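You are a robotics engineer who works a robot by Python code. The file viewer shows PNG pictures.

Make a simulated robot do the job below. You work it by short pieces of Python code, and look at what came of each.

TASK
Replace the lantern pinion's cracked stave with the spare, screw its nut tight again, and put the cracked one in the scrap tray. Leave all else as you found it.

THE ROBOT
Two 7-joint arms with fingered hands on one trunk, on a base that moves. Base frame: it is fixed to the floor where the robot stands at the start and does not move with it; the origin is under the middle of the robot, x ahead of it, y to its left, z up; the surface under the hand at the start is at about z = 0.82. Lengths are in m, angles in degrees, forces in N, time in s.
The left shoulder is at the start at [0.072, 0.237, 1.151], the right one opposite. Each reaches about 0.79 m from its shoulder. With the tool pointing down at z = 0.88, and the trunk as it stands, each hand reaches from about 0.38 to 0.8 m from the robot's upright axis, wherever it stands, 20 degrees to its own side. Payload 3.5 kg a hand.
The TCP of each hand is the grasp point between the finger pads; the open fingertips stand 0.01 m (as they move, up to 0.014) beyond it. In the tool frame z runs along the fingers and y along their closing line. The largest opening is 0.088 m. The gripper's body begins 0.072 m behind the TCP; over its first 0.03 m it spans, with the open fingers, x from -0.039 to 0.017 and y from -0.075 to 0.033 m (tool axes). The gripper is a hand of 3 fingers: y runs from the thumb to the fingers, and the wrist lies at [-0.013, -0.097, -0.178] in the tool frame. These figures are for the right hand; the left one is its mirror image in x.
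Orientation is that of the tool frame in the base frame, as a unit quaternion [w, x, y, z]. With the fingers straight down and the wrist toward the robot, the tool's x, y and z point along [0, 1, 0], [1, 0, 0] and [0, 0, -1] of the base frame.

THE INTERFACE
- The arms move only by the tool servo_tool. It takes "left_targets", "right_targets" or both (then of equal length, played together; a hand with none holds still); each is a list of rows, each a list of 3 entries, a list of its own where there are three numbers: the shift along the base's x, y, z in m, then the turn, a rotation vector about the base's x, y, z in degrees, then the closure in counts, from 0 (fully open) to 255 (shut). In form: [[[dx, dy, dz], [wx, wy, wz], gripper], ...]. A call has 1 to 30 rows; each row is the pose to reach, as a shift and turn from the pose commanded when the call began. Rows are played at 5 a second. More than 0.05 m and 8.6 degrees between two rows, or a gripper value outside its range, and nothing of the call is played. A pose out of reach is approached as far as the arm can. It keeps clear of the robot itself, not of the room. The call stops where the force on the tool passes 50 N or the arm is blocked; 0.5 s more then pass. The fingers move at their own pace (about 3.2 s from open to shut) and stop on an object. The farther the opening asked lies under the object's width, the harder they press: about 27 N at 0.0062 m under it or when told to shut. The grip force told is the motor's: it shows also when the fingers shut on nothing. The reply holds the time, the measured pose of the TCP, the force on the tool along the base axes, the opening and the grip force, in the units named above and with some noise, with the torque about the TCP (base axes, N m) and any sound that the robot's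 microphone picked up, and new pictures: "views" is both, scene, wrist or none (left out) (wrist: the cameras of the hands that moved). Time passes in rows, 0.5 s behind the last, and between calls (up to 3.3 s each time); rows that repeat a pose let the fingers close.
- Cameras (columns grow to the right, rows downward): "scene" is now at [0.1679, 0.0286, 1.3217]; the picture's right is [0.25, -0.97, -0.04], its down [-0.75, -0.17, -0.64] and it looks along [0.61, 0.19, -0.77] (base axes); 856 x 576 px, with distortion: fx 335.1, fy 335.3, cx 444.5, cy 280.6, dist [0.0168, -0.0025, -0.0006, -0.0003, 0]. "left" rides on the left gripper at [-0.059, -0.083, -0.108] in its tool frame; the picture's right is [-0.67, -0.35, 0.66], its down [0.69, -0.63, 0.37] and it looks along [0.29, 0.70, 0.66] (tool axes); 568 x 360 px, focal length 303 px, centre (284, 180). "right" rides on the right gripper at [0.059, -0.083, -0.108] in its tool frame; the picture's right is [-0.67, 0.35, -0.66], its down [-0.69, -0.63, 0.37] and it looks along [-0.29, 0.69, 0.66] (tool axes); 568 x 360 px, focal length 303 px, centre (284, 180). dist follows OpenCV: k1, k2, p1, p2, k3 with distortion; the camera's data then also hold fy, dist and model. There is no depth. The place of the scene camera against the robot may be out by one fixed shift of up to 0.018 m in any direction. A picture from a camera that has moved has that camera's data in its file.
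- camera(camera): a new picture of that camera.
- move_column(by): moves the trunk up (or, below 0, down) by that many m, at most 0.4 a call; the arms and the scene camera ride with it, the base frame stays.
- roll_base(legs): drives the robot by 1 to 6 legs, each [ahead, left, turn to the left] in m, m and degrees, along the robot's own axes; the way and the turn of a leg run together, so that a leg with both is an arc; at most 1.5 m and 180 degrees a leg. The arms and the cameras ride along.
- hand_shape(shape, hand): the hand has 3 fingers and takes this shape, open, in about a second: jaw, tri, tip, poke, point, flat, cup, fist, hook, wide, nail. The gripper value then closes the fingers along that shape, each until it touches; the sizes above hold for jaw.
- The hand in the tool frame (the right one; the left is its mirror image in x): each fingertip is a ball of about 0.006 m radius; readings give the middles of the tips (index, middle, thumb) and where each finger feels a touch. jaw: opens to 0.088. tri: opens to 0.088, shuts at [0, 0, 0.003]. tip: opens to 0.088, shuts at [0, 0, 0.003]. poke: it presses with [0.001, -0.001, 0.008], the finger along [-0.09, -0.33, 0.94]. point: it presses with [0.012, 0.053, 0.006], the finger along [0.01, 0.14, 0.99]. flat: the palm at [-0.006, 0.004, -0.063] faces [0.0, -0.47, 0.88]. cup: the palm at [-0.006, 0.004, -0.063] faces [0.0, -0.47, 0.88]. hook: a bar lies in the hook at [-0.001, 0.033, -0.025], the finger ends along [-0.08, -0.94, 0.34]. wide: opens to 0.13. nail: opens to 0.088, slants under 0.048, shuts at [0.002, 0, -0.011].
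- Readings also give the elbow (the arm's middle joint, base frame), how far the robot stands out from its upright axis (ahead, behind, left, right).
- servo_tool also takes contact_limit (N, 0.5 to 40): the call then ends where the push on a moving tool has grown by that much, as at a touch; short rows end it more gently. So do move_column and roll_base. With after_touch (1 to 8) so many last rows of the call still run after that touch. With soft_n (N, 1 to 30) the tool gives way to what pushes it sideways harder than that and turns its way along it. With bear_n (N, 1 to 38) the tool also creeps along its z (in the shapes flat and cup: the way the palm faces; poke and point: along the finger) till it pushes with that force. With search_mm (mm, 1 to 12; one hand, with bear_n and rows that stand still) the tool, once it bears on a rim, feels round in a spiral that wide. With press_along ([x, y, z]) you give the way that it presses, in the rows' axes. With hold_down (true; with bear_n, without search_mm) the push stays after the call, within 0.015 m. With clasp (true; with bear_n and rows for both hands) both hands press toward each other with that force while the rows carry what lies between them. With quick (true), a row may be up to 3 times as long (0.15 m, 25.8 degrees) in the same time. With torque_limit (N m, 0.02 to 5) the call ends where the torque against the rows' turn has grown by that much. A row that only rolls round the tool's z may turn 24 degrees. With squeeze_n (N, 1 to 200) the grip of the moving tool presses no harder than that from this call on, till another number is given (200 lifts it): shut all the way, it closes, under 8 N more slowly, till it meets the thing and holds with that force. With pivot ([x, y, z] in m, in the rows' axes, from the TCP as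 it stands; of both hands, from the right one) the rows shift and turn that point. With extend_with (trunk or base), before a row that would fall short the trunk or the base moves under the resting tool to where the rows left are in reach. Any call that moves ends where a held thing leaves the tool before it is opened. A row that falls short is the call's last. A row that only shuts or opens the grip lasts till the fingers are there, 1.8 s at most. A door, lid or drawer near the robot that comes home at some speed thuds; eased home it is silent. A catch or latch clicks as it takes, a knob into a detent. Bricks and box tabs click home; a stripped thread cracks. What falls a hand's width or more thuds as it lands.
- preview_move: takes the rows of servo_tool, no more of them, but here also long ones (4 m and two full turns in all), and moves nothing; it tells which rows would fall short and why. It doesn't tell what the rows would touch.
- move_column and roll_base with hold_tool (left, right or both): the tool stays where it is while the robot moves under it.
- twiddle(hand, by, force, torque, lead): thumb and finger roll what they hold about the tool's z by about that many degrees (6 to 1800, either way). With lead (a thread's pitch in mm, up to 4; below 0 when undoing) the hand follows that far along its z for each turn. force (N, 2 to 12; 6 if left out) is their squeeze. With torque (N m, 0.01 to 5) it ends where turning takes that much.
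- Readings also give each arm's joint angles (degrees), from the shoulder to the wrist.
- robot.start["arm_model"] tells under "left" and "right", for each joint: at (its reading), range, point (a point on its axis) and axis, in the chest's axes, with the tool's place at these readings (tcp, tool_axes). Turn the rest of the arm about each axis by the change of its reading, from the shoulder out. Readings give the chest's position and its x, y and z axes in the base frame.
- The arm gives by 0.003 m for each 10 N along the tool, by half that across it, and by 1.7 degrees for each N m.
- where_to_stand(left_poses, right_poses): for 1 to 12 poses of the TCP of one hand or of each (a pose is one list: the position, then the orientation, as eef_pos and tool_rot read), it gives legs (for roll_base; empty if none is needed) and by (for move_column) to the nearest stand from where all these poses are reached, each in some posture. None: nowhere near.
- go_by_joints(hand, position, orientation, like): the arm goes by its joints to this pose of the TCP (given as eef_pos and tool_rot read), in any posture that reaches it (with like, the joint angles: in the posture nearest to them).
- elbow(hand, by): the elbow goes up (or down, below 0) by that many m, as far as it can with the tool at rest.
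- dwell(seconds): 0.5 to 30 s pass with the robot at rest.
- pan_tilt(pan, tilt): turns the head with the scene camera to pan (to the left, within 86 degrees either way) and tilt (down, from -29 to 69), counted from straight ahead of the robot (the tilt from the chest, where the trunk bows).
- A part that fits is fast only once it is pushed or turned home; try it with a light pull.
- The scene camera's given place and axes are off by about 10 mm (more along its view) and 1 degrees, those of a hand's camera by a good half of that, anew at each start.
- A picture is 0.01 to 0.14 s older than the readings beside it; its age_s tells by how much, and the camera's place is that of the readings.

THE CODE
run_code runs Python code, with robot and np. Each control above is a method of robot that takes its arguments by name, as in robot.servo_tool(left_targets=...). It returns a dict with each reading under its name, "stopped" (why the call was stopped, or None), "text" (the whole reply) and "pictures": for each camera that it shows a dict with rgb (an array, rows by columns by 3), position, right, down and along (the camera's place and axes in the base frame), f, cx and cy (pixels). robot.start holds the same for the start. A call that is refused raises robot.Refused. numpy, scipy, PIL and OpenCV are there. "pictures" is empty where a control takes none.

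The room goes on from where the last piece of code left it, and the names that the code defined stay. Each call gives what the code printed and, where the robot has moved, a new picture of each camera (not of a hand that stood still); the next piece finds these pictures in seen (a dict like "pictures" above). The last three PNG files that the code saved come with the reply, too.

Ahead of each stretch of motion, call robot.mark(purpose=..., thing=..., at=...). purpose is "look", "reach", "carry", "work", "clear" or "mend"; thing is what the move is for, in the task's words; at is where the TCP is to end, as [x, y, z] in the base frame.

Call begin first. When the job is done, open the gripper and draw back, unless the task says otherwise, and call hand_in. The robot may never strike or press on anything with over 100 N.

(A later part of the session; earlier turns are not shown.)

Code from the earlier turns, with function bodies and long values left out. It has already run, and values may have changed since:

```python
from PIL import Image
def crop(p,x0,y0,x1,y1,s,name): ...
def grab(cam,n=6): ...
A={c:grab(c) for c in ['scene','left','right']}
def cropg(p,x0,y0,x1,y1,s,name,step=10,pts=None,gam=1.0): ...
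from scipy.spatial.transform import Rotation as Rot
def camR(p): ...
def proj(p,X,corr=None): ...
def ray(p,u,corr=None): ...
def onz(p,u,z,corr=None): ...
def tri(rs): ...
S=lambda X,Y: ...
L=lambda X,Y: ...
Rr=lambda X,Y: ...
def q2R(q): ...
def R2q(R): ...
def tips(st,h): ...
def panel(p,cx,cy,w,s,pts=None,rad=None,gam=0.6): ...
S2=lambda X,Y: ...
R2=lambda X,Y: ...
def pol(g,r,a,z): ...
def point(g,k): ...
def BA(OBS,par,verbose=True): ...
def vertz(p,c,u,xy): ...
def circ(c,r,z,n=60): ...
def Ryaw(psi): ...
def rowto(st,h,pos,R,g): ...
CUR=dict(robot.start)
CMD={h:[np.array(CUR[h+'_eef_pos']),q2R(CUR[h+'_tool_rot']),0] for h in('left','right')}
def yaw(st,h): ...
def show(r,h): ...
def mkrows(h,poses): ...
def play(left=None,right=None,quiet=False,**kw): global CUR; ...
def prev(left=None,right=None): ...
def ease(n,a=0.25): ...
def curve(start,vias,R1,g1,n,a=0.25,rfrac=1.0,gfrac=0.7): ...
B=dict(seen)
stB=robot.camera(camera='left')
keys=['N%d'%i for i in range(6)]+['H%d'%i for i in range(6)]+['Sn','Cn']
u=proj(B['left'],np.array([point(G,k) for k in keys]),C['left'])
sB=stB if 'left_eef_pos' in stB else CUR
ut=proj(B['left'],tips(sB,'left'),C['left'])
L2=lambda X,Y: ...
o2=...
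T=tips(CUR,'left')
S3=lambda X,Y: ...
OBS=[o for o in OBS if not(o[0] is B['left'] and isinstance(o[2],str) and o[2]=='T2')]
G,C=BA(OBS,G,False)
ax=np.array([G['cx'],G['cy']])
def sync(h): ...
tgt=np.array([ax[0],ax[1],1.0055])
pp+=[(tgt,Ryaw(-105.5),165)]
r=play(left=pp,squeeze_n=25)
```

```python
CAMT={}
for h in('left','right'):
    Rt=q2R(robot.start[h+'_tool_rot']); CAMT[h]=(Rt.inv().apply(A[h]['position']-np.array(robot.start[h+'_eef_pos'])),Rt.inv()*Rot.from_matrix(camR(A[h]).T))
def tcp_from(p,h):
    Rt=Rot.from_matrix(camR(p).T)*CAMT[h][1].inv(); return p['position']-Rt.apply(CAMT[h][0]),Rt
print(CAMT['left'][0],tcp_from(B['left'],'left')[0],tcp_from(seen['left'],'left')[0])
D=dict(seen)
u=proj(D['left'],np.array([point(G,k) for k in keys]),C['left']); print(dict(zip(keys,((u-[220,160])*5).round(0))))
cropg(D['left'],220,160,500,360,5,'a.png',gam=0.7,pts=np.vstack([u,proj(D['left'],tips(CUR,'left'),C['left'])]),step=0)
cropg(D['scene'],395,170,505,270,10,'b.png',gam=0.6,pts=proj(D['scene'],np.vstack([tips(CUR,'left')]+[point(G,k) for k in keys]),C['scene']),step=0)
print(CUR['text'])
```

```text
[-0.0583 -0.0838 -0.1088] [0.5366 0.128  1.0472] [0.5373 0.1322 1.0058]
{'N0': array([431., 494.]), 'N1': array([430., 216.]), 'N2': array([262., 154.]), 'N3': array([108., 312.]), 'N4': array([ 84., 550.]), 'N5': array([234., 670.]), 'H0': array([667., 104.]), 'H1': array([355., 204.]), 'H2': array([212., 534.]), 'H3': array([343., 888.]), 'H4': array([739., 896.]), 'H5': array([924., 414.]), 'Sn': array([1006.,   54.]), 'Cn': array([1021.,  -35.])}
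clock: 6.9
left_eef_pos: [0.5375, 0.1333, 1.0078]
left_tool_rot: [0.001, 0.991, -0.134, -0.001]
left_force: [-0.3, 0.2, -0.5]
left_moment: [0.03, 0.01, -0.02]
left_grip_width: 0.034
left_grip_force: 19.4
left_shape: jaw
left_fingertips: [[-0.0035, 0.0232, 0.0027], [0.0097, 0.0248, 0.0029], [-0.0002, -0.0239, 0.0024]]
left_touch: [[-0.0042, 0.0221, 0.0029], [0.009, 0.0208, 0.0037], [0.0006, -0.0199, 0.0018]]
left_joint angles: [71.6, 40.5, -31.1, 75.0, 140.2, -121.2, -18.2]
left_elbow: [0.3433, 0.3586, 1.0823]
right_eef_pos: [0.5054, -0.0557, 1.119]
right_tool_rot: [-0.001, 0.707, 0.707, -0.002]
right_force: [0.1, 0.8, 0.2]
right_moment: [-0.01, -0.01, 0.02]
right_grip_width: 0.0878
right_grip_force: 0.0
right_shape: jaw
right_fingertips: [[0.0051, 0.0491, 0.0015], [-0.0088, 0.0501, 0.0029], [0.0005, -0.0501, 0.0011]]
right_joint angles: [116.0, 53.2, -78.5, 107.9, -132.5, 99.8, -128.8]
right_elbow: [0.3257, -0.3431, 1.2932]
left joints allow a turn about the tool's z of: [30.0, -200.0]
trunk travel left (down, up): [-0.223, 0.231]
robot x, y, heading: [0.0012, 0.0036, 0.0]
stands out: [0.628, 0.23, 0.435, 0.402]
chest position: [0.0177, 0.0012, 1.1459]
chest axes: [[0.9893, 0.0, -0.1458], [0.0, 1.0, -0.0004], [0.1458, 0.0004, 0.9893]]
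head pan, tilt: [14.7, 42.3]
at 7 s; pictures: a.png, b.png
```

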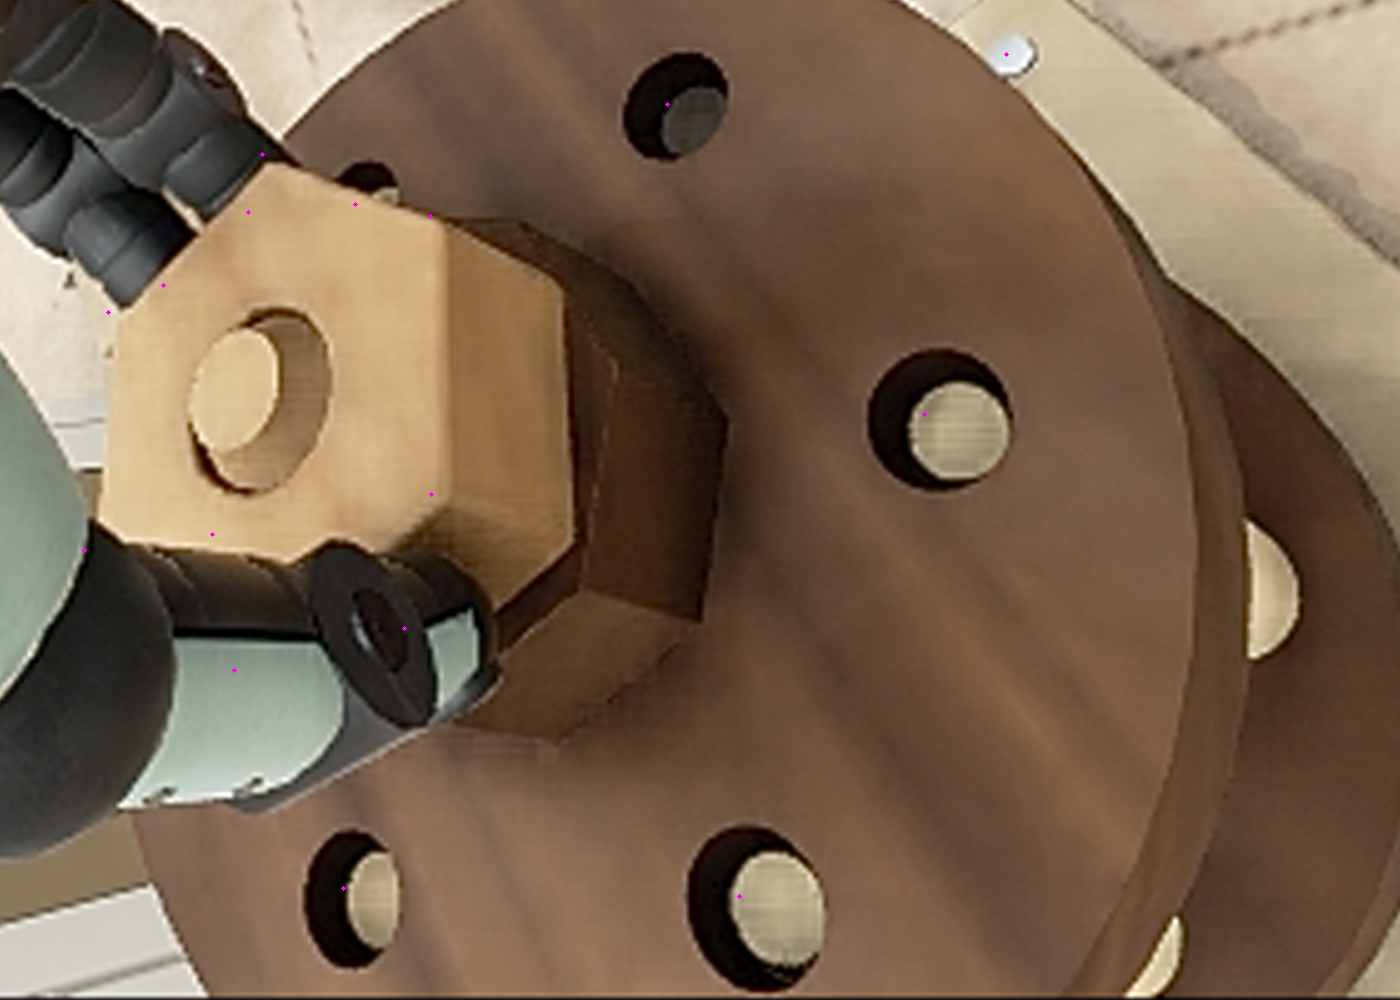

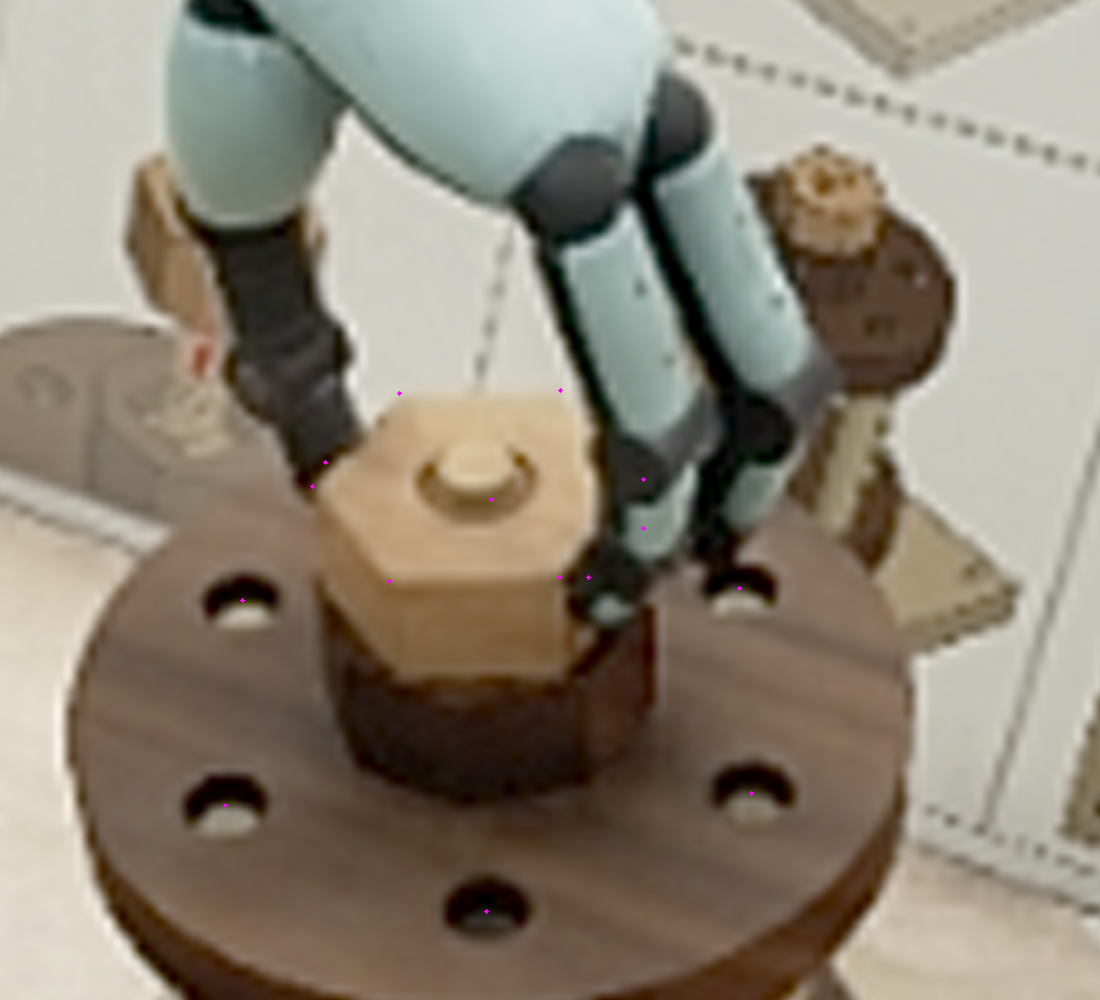

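```python
robot.mark(purpose='work',thing='nut',at=[float(ax[0]),float(ax[1]),1.006])
p0=CMD['left'][0].copy()
angs=[3,8,15,25,37,50,60]
pp=[(p0+[0,0,0.004*a/360],Ryaw(-105.5+a),175) for a in angs]
r=play(left=pp,torque_limit=1.5,views='wrist')
print(r['left_fingertips'],tcp_from(r['pictures']['left'],'left')[0])
```

```text
t 9.0 stop None pos [0.5395, 0.1307, 1.0077] yaw (-45.44, array([ 0.3 , -0.13])) F [-0.5, -2.6, 1.5] M [-0.02, 0.05, -0.05] w 0.033 gf 23.0
    left_touch: [[-0.0049, 0.0209, 0.0028], [0.0099, 0.0221, 0.0031], [0.0001, -0.0209, 0.0021]]
    left joints allow a turn about the tool's z of: [90.0, -140.0]
[[-0.0048, 0.024, 0.003], [0.0101, 0.0245, 0.0036], [-0.0002, -0.0239, 0.0024]] [0.5396 0.1298 1.007 ]
at 9 s; pictures: scene, left
```

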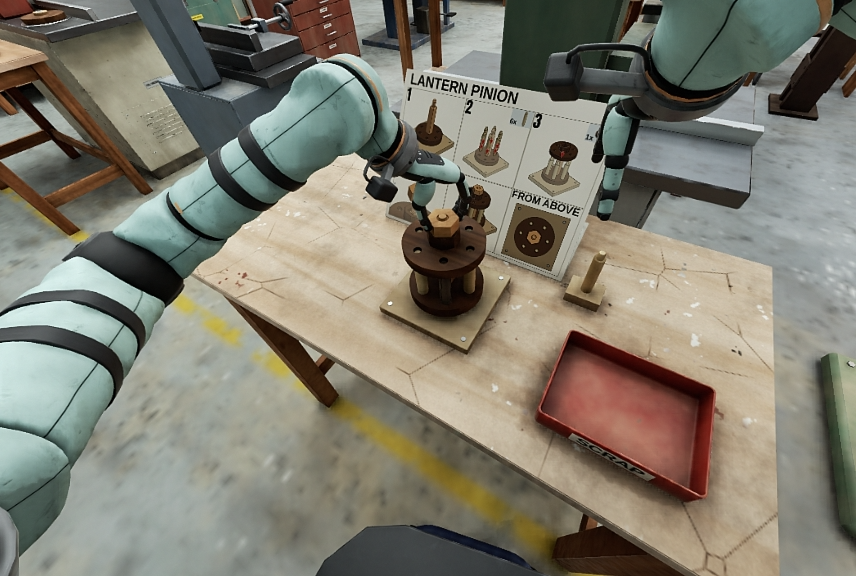

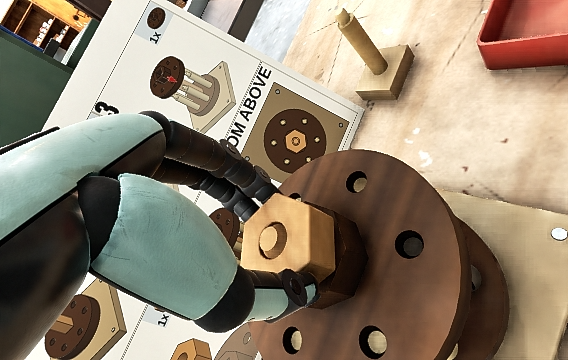

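```python
E1=dict(seen)
p0=CMD['left'][0].copy()
pp=[(p0+[0,0,0.005*120*e/360],Ryaw(-45.5+120*e),175) for e in ease(7,0.2)]
r=play(left=pp,torque_limit=1.0)
print(r['left_fingertips'],r['left_joint angles'])
```

```text
t 11.0 stop None pos [0.5392, 0.131, 1.0069] yaw (74.6, array([0.26, 0.2 ])) F [2.6, -2.6, -1.8] M [-0.05, -0.01, -0.03] w 0.033 gf 23.9
    left_touch: [[-0.0049, 0.0214, 0.0027], [0.0081, 0.0218, 0.0031], [-0.0018, -0.0201, 0.0033]]
    left joints allow a turn about the tool's z of: [200.0, -20.0]
[[-0.0042, 0.0238, 0.002], [0.0077, 0.0249, 0.003], [-0.0019, -0.0236, 0.002]] [128.0, 34.7, -119.2, 87.4, 136.2, -105.1, 172.8]
at 11 s; pictures: scene, left
```

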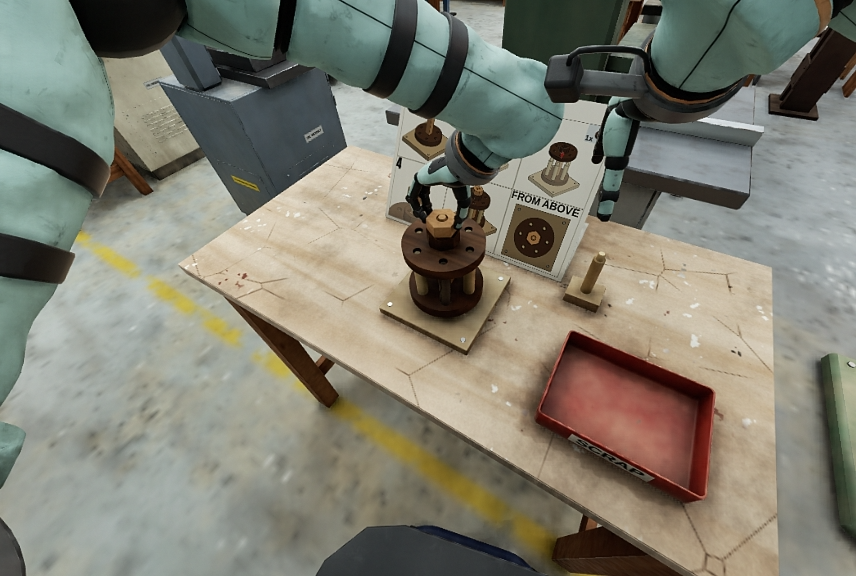

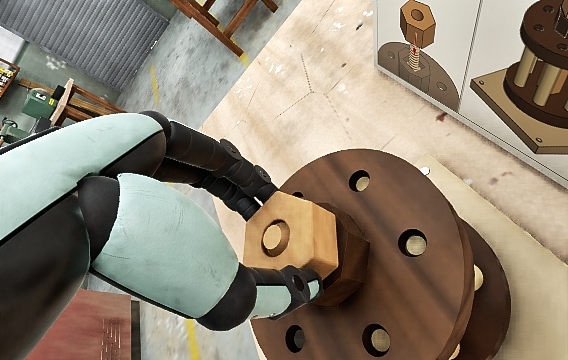

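```python
E2=dict(seen)
print(tcp_from(E1['left'],'left')[0],tcp_from(E2['left'],'left')[0],CMD['left'][0])
for E,nm in((E1,'a.png'),(E2,'b.png')):
    u=proj(E['left'],np.array([point(G,k) for k in keys]),C['left']); print(dict(zip(keys,((u-[220,160])*5).round(0))))
    cropg(E['left'],220,160,500,360,5,nm,gam=0.7,pts=u,step=0)
cropg(E2['left'],370,0,470,110,9,'c.png',step=0)
```

```text
[0.5396 0.1298 1.007 ] [0.5396 0.1311 1.0082] [0.5387 0.1313 1.0078]
{'N0': array([261., 686.]), 'N1': array([462., 509.]), 'N2': array([459., 228.]), 'N3': array([286., 164.]), 'N4': array([130., 323.]), 'N5': array([107., 564.]), 'H0': array([955., 427.]), 'H1': array([691., 112.]), 'H2': array([374., 212.]), 'H3': array([231., 544.]), 'H4': array([366., 903.]), 'H5': array([770., 915.]), 'Sn': array([1707.,  374.]), 'Cn': array([1885.,  315.])}
{'N0': array([130., 318.]), 'N1': array([108., 555.]), 'N2': array([259., 675.]), 'N3': array([457., 501.]), 'N4': array([454., 225.]), 'N5': array([284., 162.]), 'H0': array([363., 890.]), 'H1': array([759., 901.]), 'H2': array([943., 422.]), 'H3': array([685., 111.]), 'H4': array([372., 209.]), 'H5': array([229., 537.]), 'Sn': array([ 895., 1398.]), 'Cn': array([ 890., 1558.])}
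at 11 s; pictures: a.png, b.png, c.png
```

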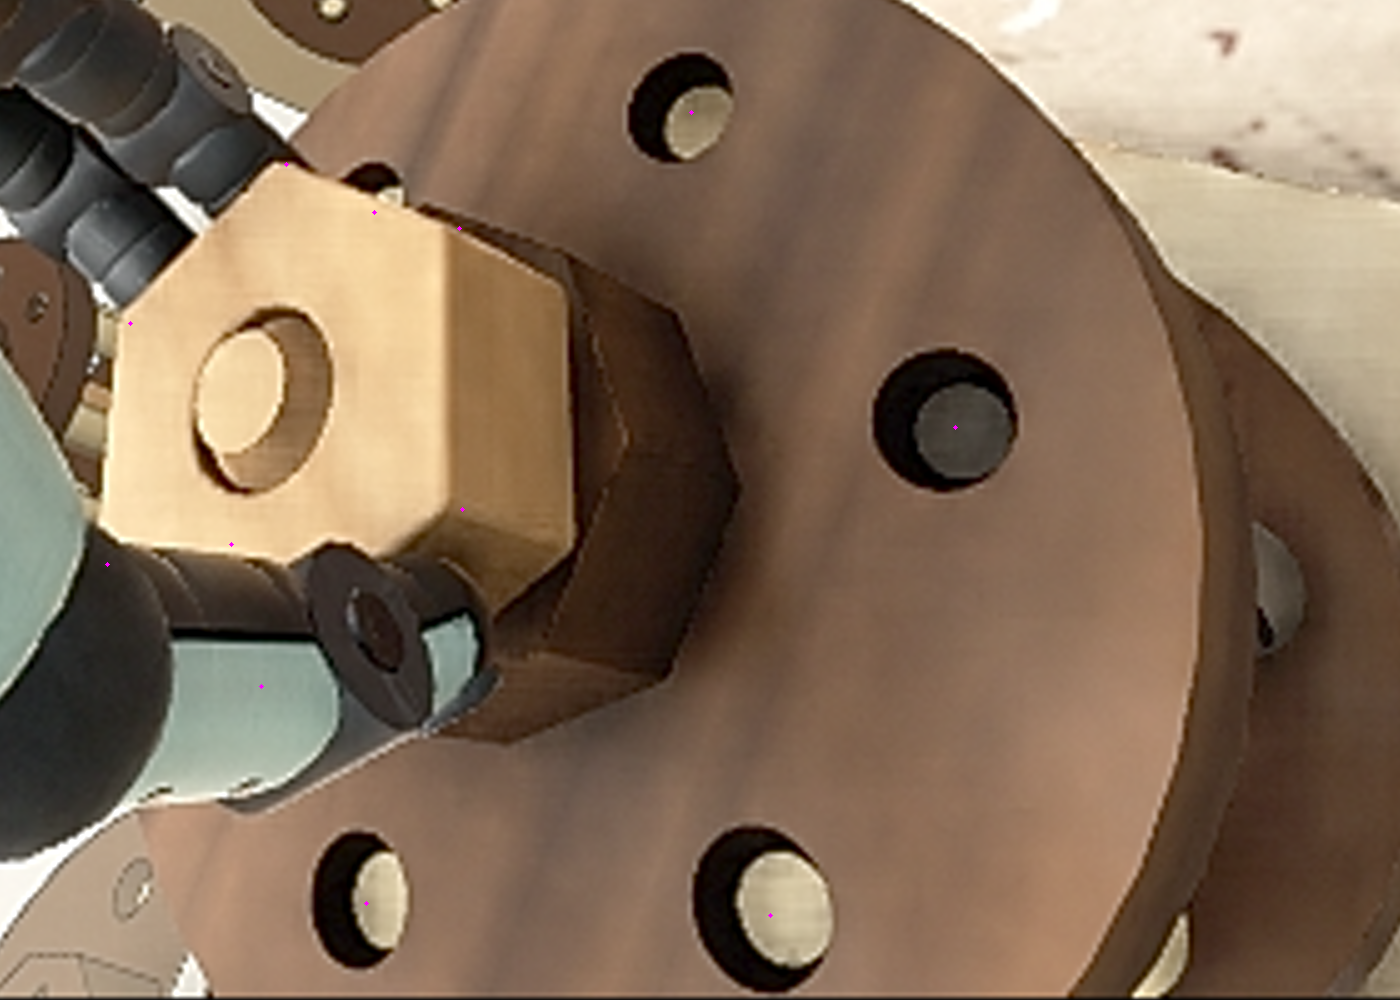

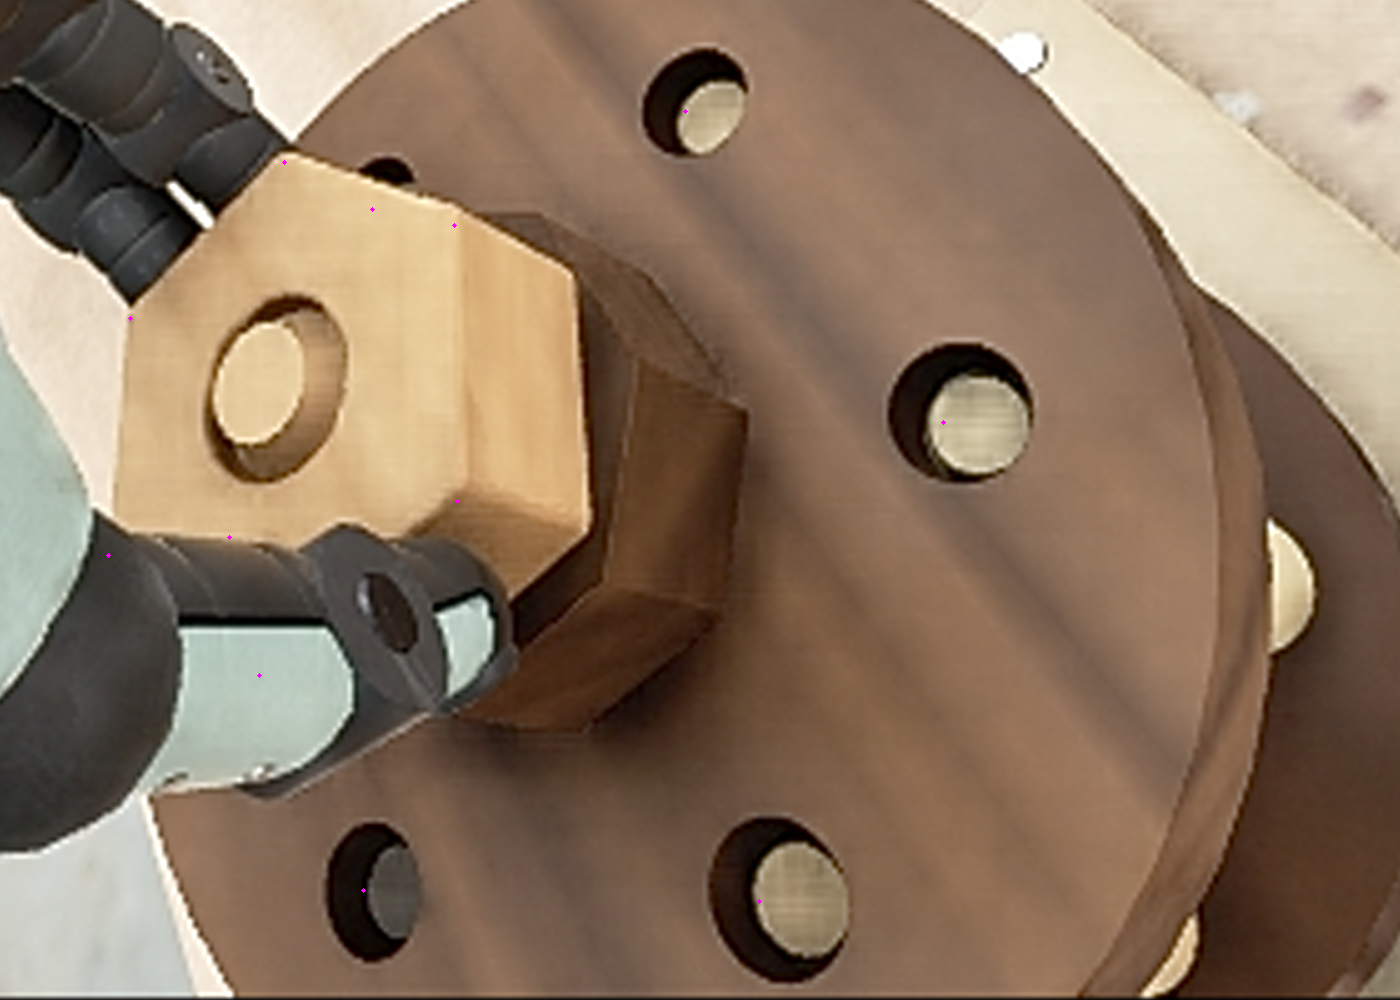

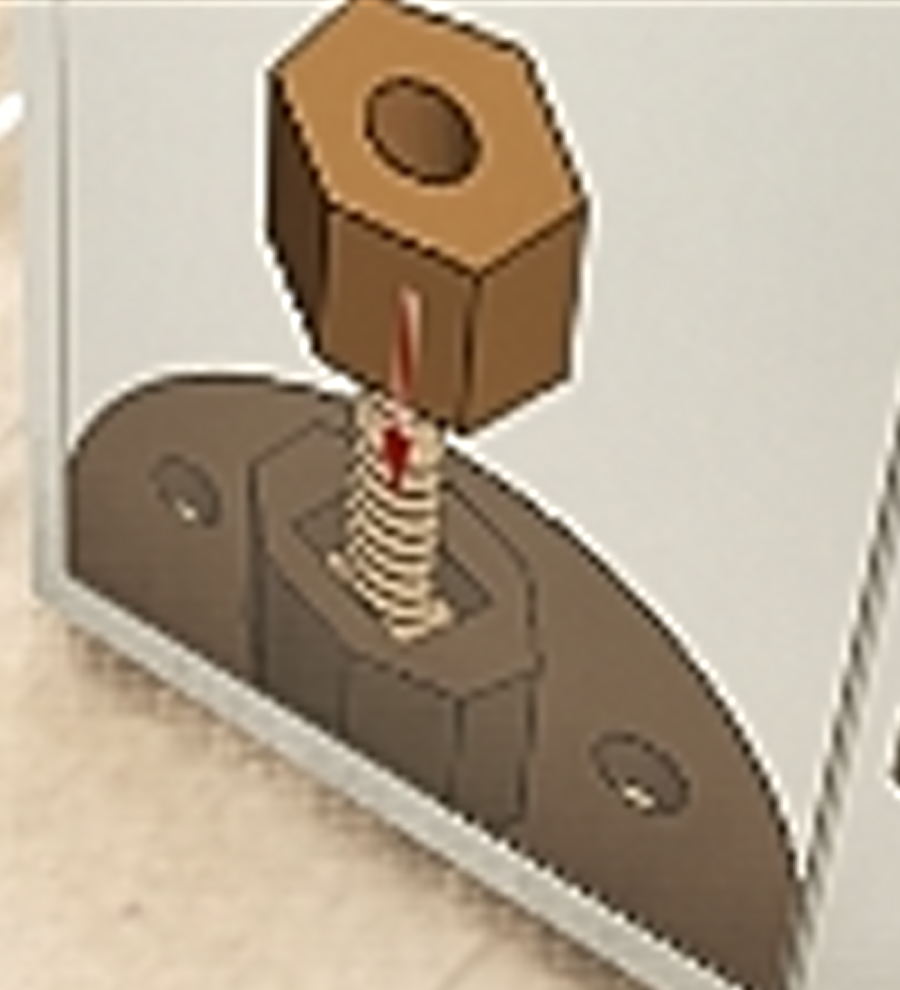

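```python
PITCH=0.003; Z0=1.0055; turned=180.
LO,HI=-105.5,74.5
def zt(a): return Z0+PITCH*a/360
def P(z): return np.array([ax[0],ax[1],z])
LOG=[]
def undo(pull=0.0):
    global turned
    z=zt(turned)
    pp=[(CMD['left'][0].copy(),Ryaw(HI),85)]
    pp+=[(P(z),Ryaw(HI-180*e),85) for e in ease(10,0.2)]
    pp+=[(P(z),Ryaw(LO),175)]
    pp+=[(P(zt(turned+180*e)+pull*e*e),Ryaw(LO+180*e),175) for e in ease(10,0.2)]
    r=play(left=pp,views='wrist')
    if not r['stopped']: turned+=180
    LOG.append((turned,r)); return r
for i in range(2):
    r=undo()
    if r['stopped'] or np.abs(r['left_force']).max()>10: break
def strip(pics,name,box=(230,175,370,315),s=4):
    ims=[]
    for p in pics:
        cropg(p,*box,s,'/tmp/t.bmp',step=0,gam=0.8); ims.append(np.array(Image.open('/tmp/t.bmp')))
    Image.fromarray(np.hstack(ims)).save(name)
strip([E2['left']]+[l[1]['pictures']['left'] for l in LOG[-2:]],'a.png'); print(turned)
```

```text
t 18.1 stop None pos [0.54, 0.1325, 1.0088] yaw (74.37, array([0.03, 0.23])) F [3.7, 1.7, 1.4] M [0.01, 0.01, -0.05] w 0.0327 gf 21.1
    left_touch: [[-0.007, 0.0198, 0.0031], [0.009, 0.0212, 0.0036], [-0.0007, -0.0201, 0.003]]
    left joints allow a turn about the tool's z of: [200.0, -20.0]
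t 25.4 stop None pos [0.5403, 0.1329, 1.0107] yaw (74.37, array([0.39, 0.29])) F [4.8, 2.4, -0.7] M [0.01, -0.02, -0.05] w 0.0327 gf 21.3
    left_touch: [[-0.0043, 0.0207, 0.0028], [0.01, 0.0199, 0.0035], [-0.0012, -0.0226, 0.0013]]
    left joints allow a turn about the tool's z of: [200.0, -20.0]
540.0
at 25 s; pictures: scene, a.png
```

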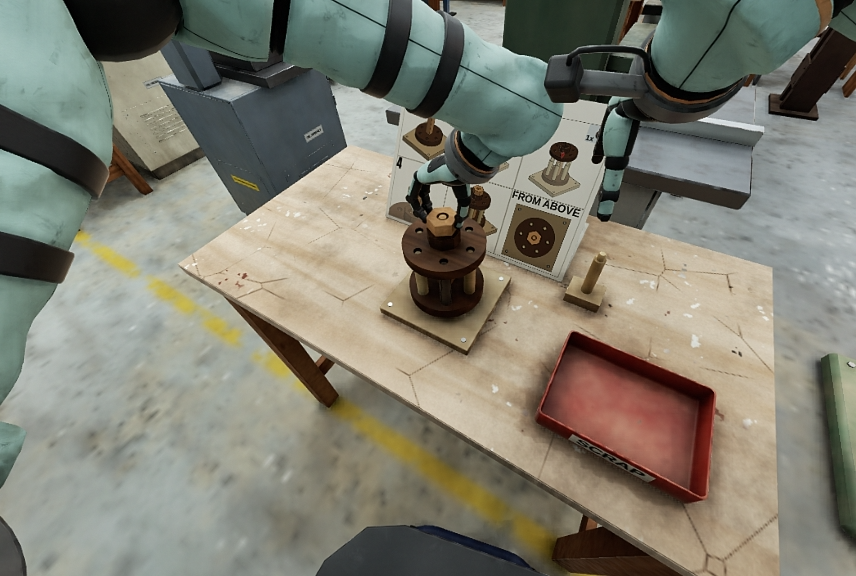

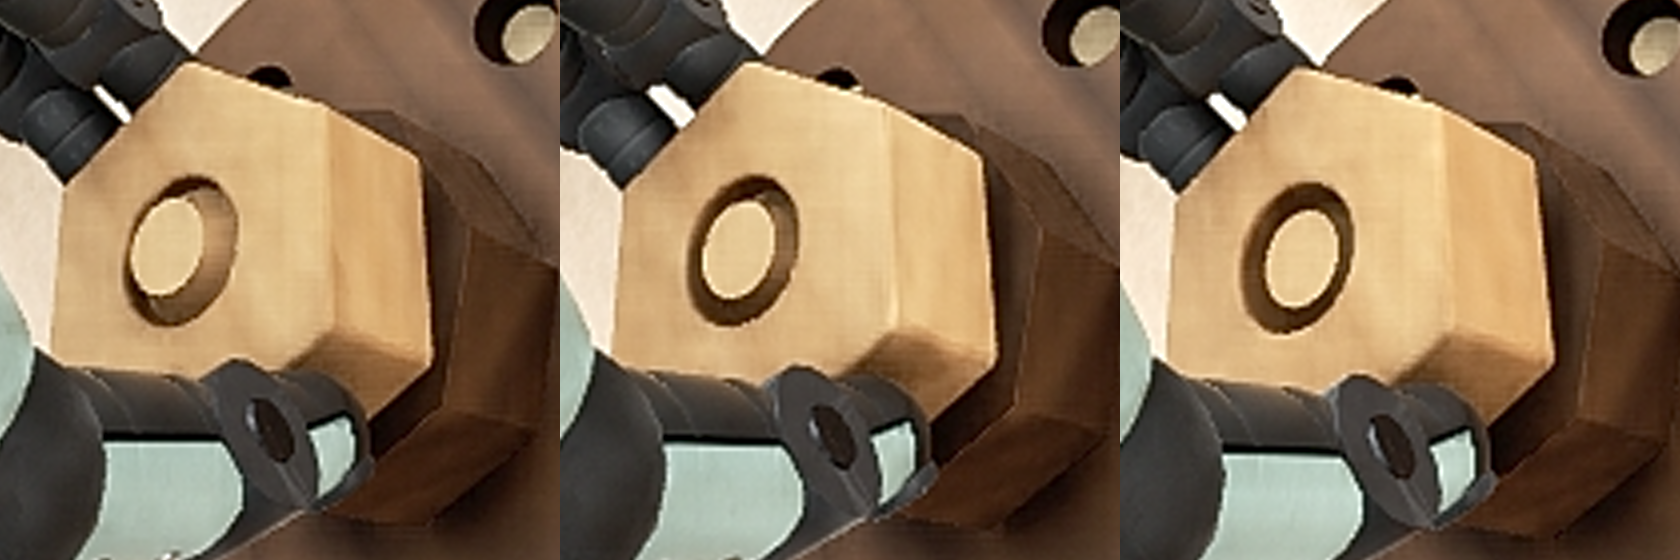

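```python
ax=ax+[0.0004,0.0002]
for i in range(3):
    r=undo(pull=0.002)
    if r['stopped'] or np.abs(r['left_force']).max()>12 or r['left_force'][2]>-1.5: break
strip([l[1]['pictures']['left'] for l in LOG[-3:]],'a.png'); print(turned)
```

```text
t 32.6 stop None pos [0.5401, 0.1315, 1.0129] yaw (74.49, array([0.03, 0.23])) F [1.7, -0.9, -3.0] M [-0.06, 0.01, -0.02] w 0.033 gf 22.0
    left_touch: [[-0.006, 0.0211, 0.0028], [0.0085, 0.0203, 0.0028], [-0.0015, -0.0215, 0.0019]]
    left joints allow a turn about the tool's z of: [200.0, -20.0]
t 39.7 stop None pos [0.5392, 0.1333, 1.0144] yaw (74.37, array([0.18, 0.44])) F [3.2, 1.1, -3.4] M [-0.01, 0.01, -0.05] w 0.032 gf 21.3
    left_touch: [[-0.0049, 0.02, 0.0037], [0.0098, 0.0196, 0.0025], [-0.0001, -0.0217, 0.0018]]
    left joints allow a turn about the tool's z of: [200.0, -20.0]
t 47.4 stop None pos [0.5402, 0.132, 1.0156] yaw (74.71, array([0.24, 0.08])) F [2.8, -0.6, -6.9] M [0.03, -0.03, -0.01] w 0.0322 gf 20.2
    left_touch: [[-0.0065, 0.0201, 0.0037], [0.0088, 0.0209, 0.0038], [-0.0006, -0.0213, 0.0017]]
    left joints allow a turn about the tool's z of: [200.0, -20.0]
1080.0
at 47 s; pictures: scene, left, a.png
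```

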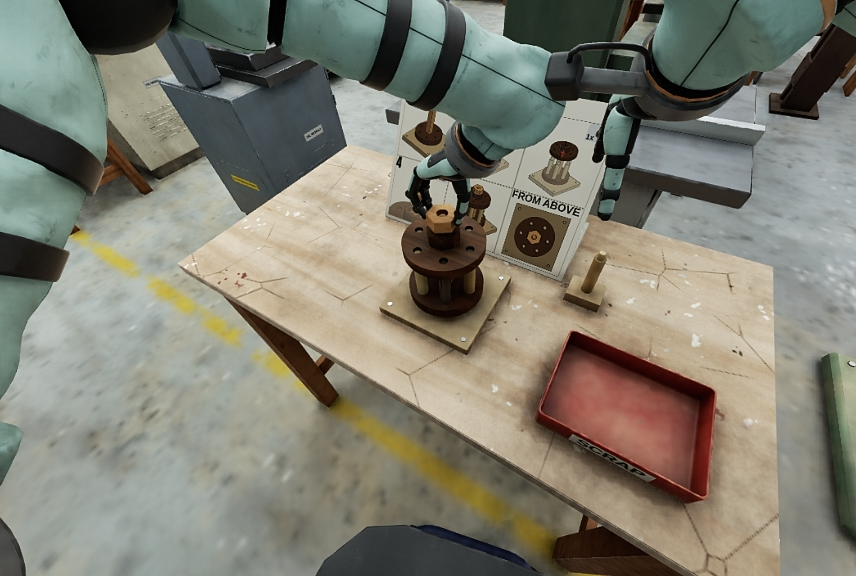

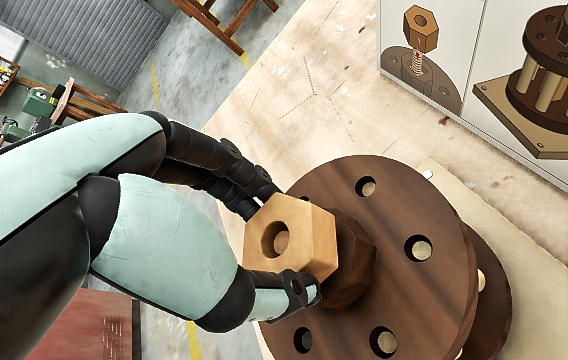

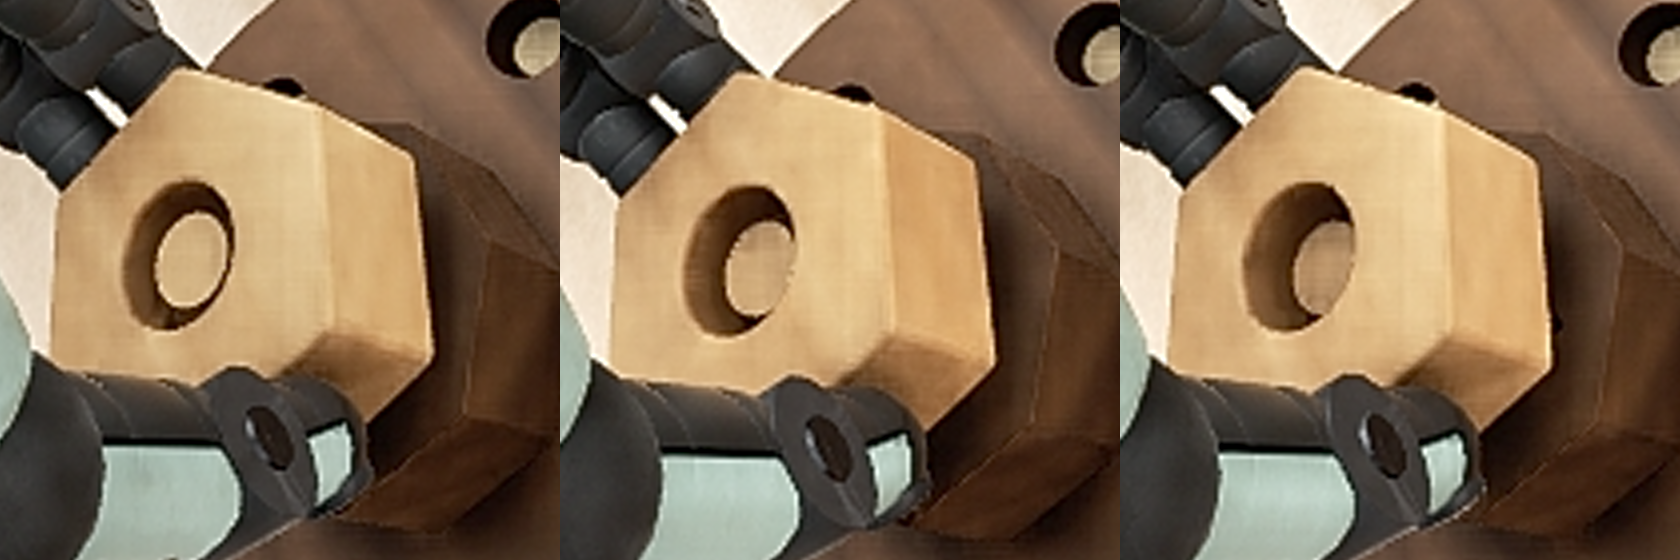

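```python
for i in range(4):
    r=undo(pull=0.002)
    if r['stopped'] or np.abs(r['left_force']).max()>12 or r['left_force'][2]>-2.0: break
strip([l[1]['pictures']['left'] for l in LOG[-3:]],'a.png',box=(240,175,380,315)); print(turned)
p=robot.camera(camera='scene')['pictures']['scene']; cropg(p,395,170,505,270,8,'b.png',gam=0.6,step=0)
```

```text
t 54.9 stop None pos [0.5403, 0.1329, 1.0171] yaw (74.49, array([-0.11,  0.02])) F [2.3, 1.1, -2.8] M [0.0, -0.01, -0.03] w 0.0322 gf 20.3
    left_touch: [[-0.005, 0.021, 0.003], [0.0091, 0.0215, 0.0029], [-0.0012, -0.021, 0.0027]]
    left joints allow a turn about the tool's z of: [200.0, -20.0]
t 62.0 stop None pos [0.539, 0.1305, 1.0201] yaw (74.71, array([0., 0.])) F [0.7, 1.6, -1.4] M [0.03, -0.02, -0.01] w 0.0322 gf 19.6
    left_touch: [[-0.0054, 0.0206, 0.0031], [0.009, 0.0201, 0.0038], [0.0001, -0.0222, 0.0015]]
    left joints allow a turn about the tool's z of: [200.0, -20.0]
1440.0
at 62 s; pictures: scene, left, a.png, b.png
```

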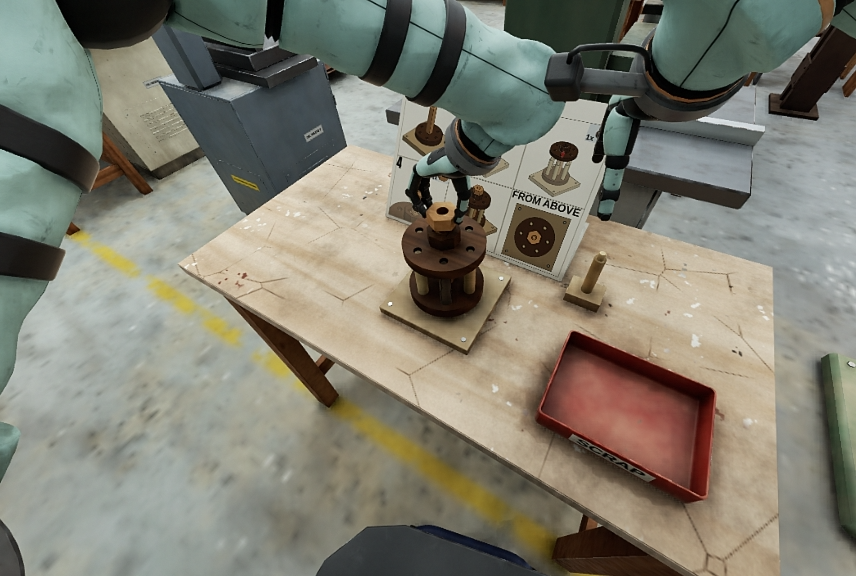

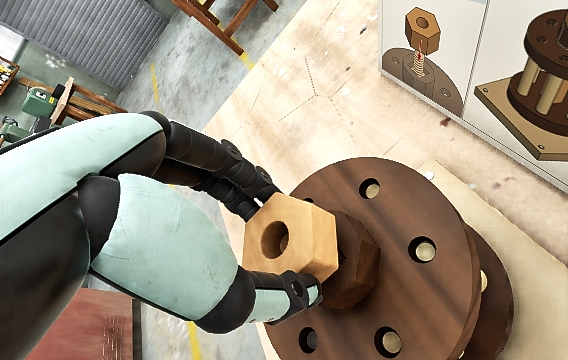

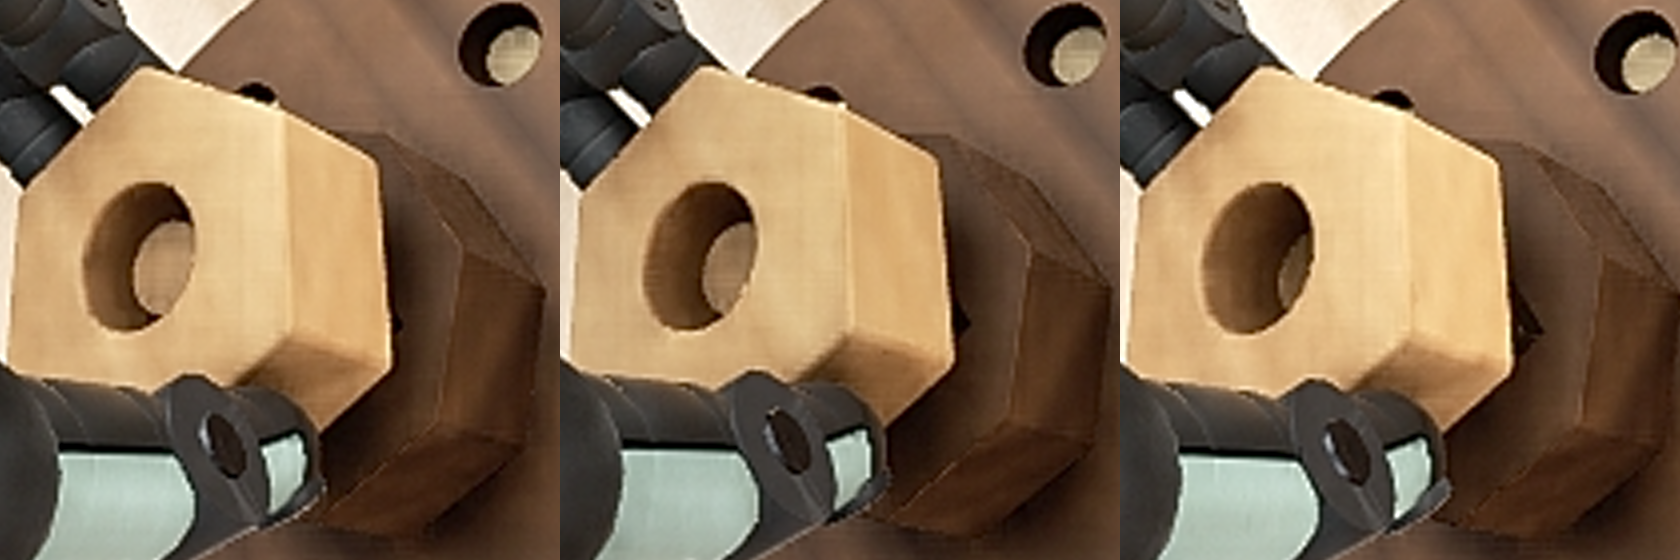

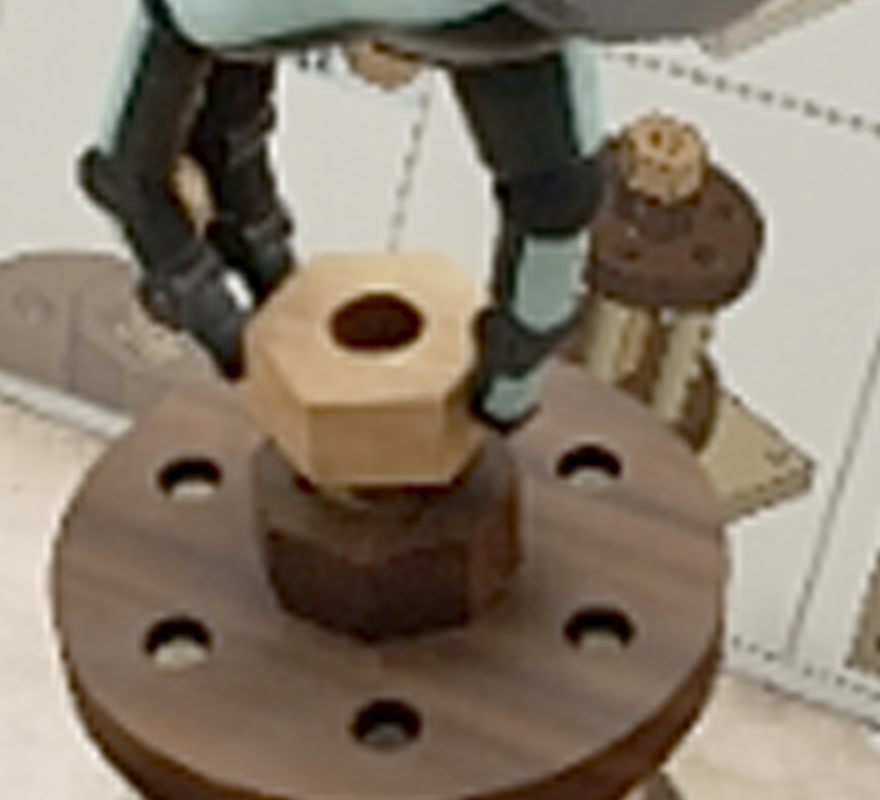

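```python
NUTPARK=np.array([0.50,0.33])
robot.mark(purpose='carry',thing='nut',at=[0.53,0.34,0.835])
z=CMD['left'][0][2]
pp=[(P(z+d),Ryaw(HI),175) for d in (0.002,0.005,0.009,0.014,0.019)]
r=play(left=pp,contact_limit=6)
```

```text
t 63.4 stop None pos [0.5388, 0.1321, 1.038] yaw (74.6, array([ 0.11, -0.02])) F [-0.1, 0.0, -0.5] M [-0.03, -0.03, 0.01] w 0.032 gf 19.8
    left_touch: [[-0.0054, 0.0203, 0.0032], [0.0091, 0.0199, 0.004], [-0.0003, -0.0221, 0.0014]]
    left joints allow a turn about the tool's z of: [200.0, -20.0]
at 63 s; pictures: scene, left
```

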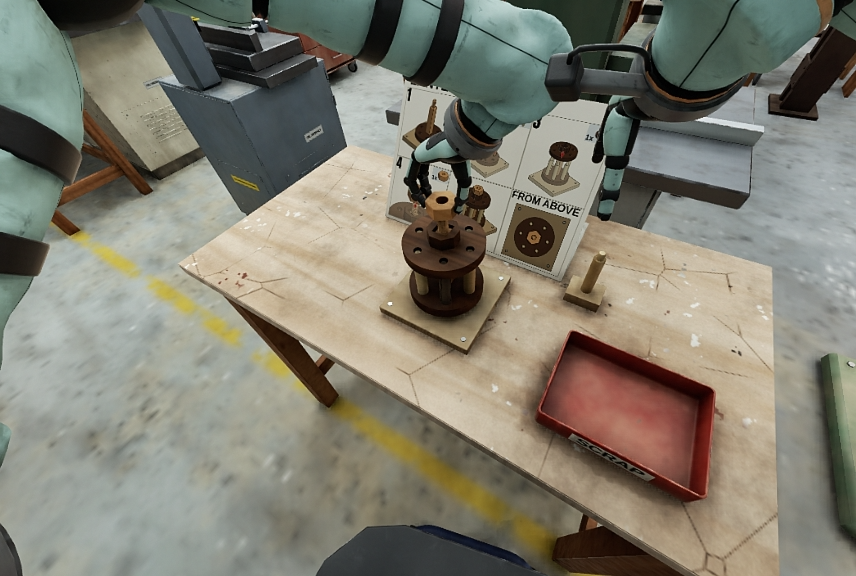

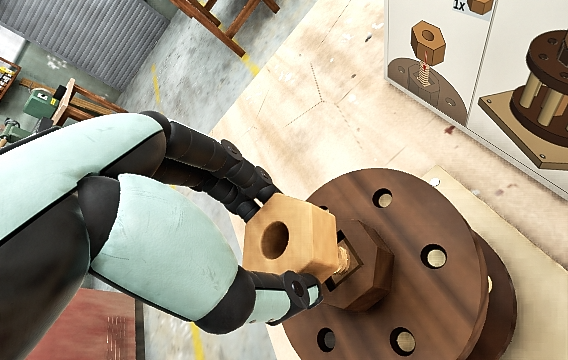

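```python
F1=dict(seen)
NP=np.array([0.53,0.32])
pp=curve(CMD['left'],[[ax[0],ax[1]+0.01,1.052],[NP[0],NP[1],1.05],[NP[0],NP[1],0.846]],Ryaw(-15),175,15,rfrac=0.95,a=0.2)
prev(left=pp)
r=play(left=pp)
if not r['stopped']:
    pp=[(np.r_[NP,z],Ryaw(-15),175) for z in np.arange(0.843,0.8285,-0.002)]
    r=play(left=pp,contact_limit=3)
```

```text
every row is in reach
left fingertips at the last pose, as now bent (base frame): [[0.551, 0.309, 0.844], [0.555, 0.323, 0.843], [0.506, 0.327, 0.845]]
t 66.9 stop None pos [0.5309, 0.3217, 0.8462] yaw (-15.11, array([ 0.14, -0.18])) F [0.2, -0.9, 0.1] M [0.01, 0.01, -0.02] w 0.0318 gf 19.8
    left_touch: [[-0.0045, 0.0195, 0.0047], [0.009, 0.0195, 0.0032], [0.0012, -0.0218, 0.0018]]
    left joints allow a turn about the tool's z of: [0.0, -90.0]
t 68.7 stop stopped in row 7 (left hand): the force on the tool changed by as much as was asked; the commanded pose now lies on the row's line, as far along as the tool got pos [0.5299, 0.3202, 0.8361] yaw (-15.11, array([ 0.14, -0.18])) F [-0.2, -0.2, 0.8] M [0.0, 0.03, 0.0] w 0.0319 gf 17.7
    left_touch: [[-0.0061, 0.0206, 0.0041], [0.0093, 0.0202, 0.0024], [-0.0005, -0.0217, 0.0019]]
    left joints allow a turn about the tool's z of: [0.0, -90.0]
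    stopped in row 7 (left hand): the force on the tool changed by as much as was asked; the commanded pose now lies on the row's line, as far along as the tool got
at 69 s; pictures: scene, left
```

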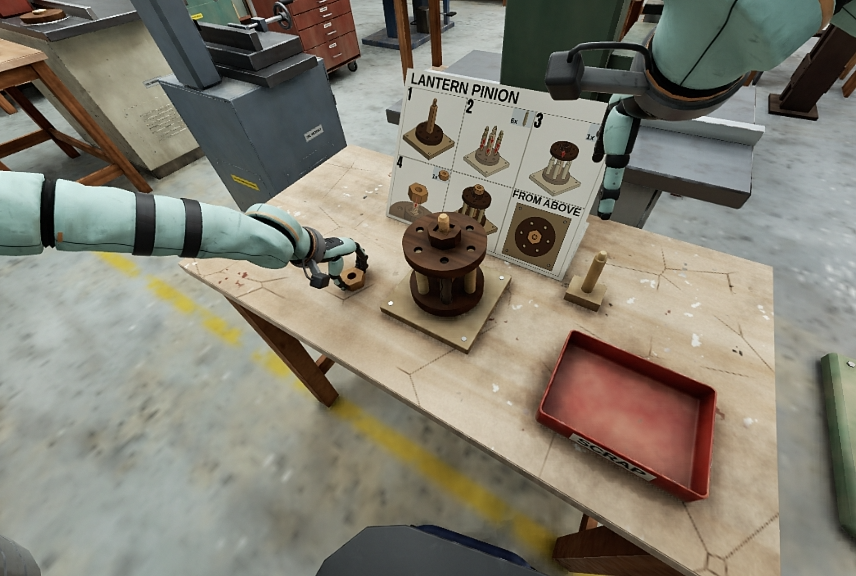

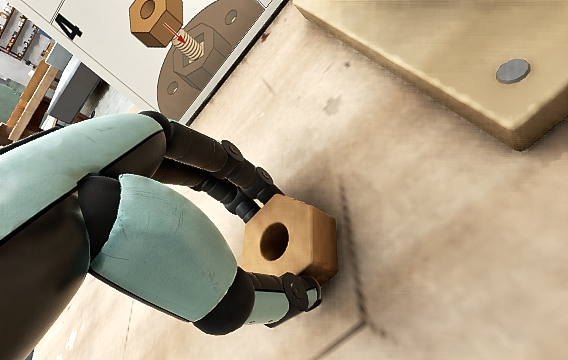

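```python
NUTPOSE=np.array(CUR['left_eef_pos']); NUTPIC=dict(seen)
robot.mark(purpose='clear',thing='nut',at=[0.53,0.32,0.836])
r=play(left=[(CMD['left'][0],CMD['left'][1],85)],quiet=True,views='wrist'); NUTPIC2=r['pictures']['left']
HP=np.r_[0.5389,0.1318,0.9845]+Ryaw(-60).apply([-0.002,0,0])
robot.mark(purpose='reach',thing='top disc of the lantern pinion',at=[float(v) for v in HP])
pp=curve(CMD['left'],[[NP[0],NP[1],1.07],[HP[0],HP[1],1.075],[HP[0],HP[1],1.03]],Ryaw(-60),60,15,a=0.2,rfrac=0.85)
print(np.array([p[0] for p in pp]))
prev(left=pp)
r=play(left=pp)
```

```text
[[0.5299 0.3202 0.8419]
 [0.5299 0.3202 0.8592]
 [0.5299 0.3202 0.888 ]
 [0.5299 0.3201 0.9226]
 [0.53   0.3201 0.9572]
 [0.5301 0.317  0.9916]
 [0.5305 0.3068 1.0245]
 [0.5313 0.2863 1.0521]
 [0.5324 0.2559 1.068 ]
 [0.5337 0.2218 1.0726]
 [0.535  0.1872 1.0724]
 [0.5363 0.1529 1.0684]
 [0.5372 0.1308 1.0531]
 [0.5372 0.1308 1.0358]
 [0.5372 0.1308 1.03  ]]
every row is in reach
left fingertips at the last pose, as now bent (base frame): [[0.551, 0.098, 1.026], [0.563, 0.105, 1.026], [0.519, 0.163, 1.027]]
t 73.5 stop None pos [0.5372, 0.1313, 1.0304] yaw (-59.87, array([-0.05, -0.25])) F [-0.7, -0.8, -0.3] M [0.0, 0.02, 0.02] w 0.0694 gf 0.1
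    left joints allow a turn about the tool's z of: [70.0, -150.0]
at 73 s; pictures: scene, left
```

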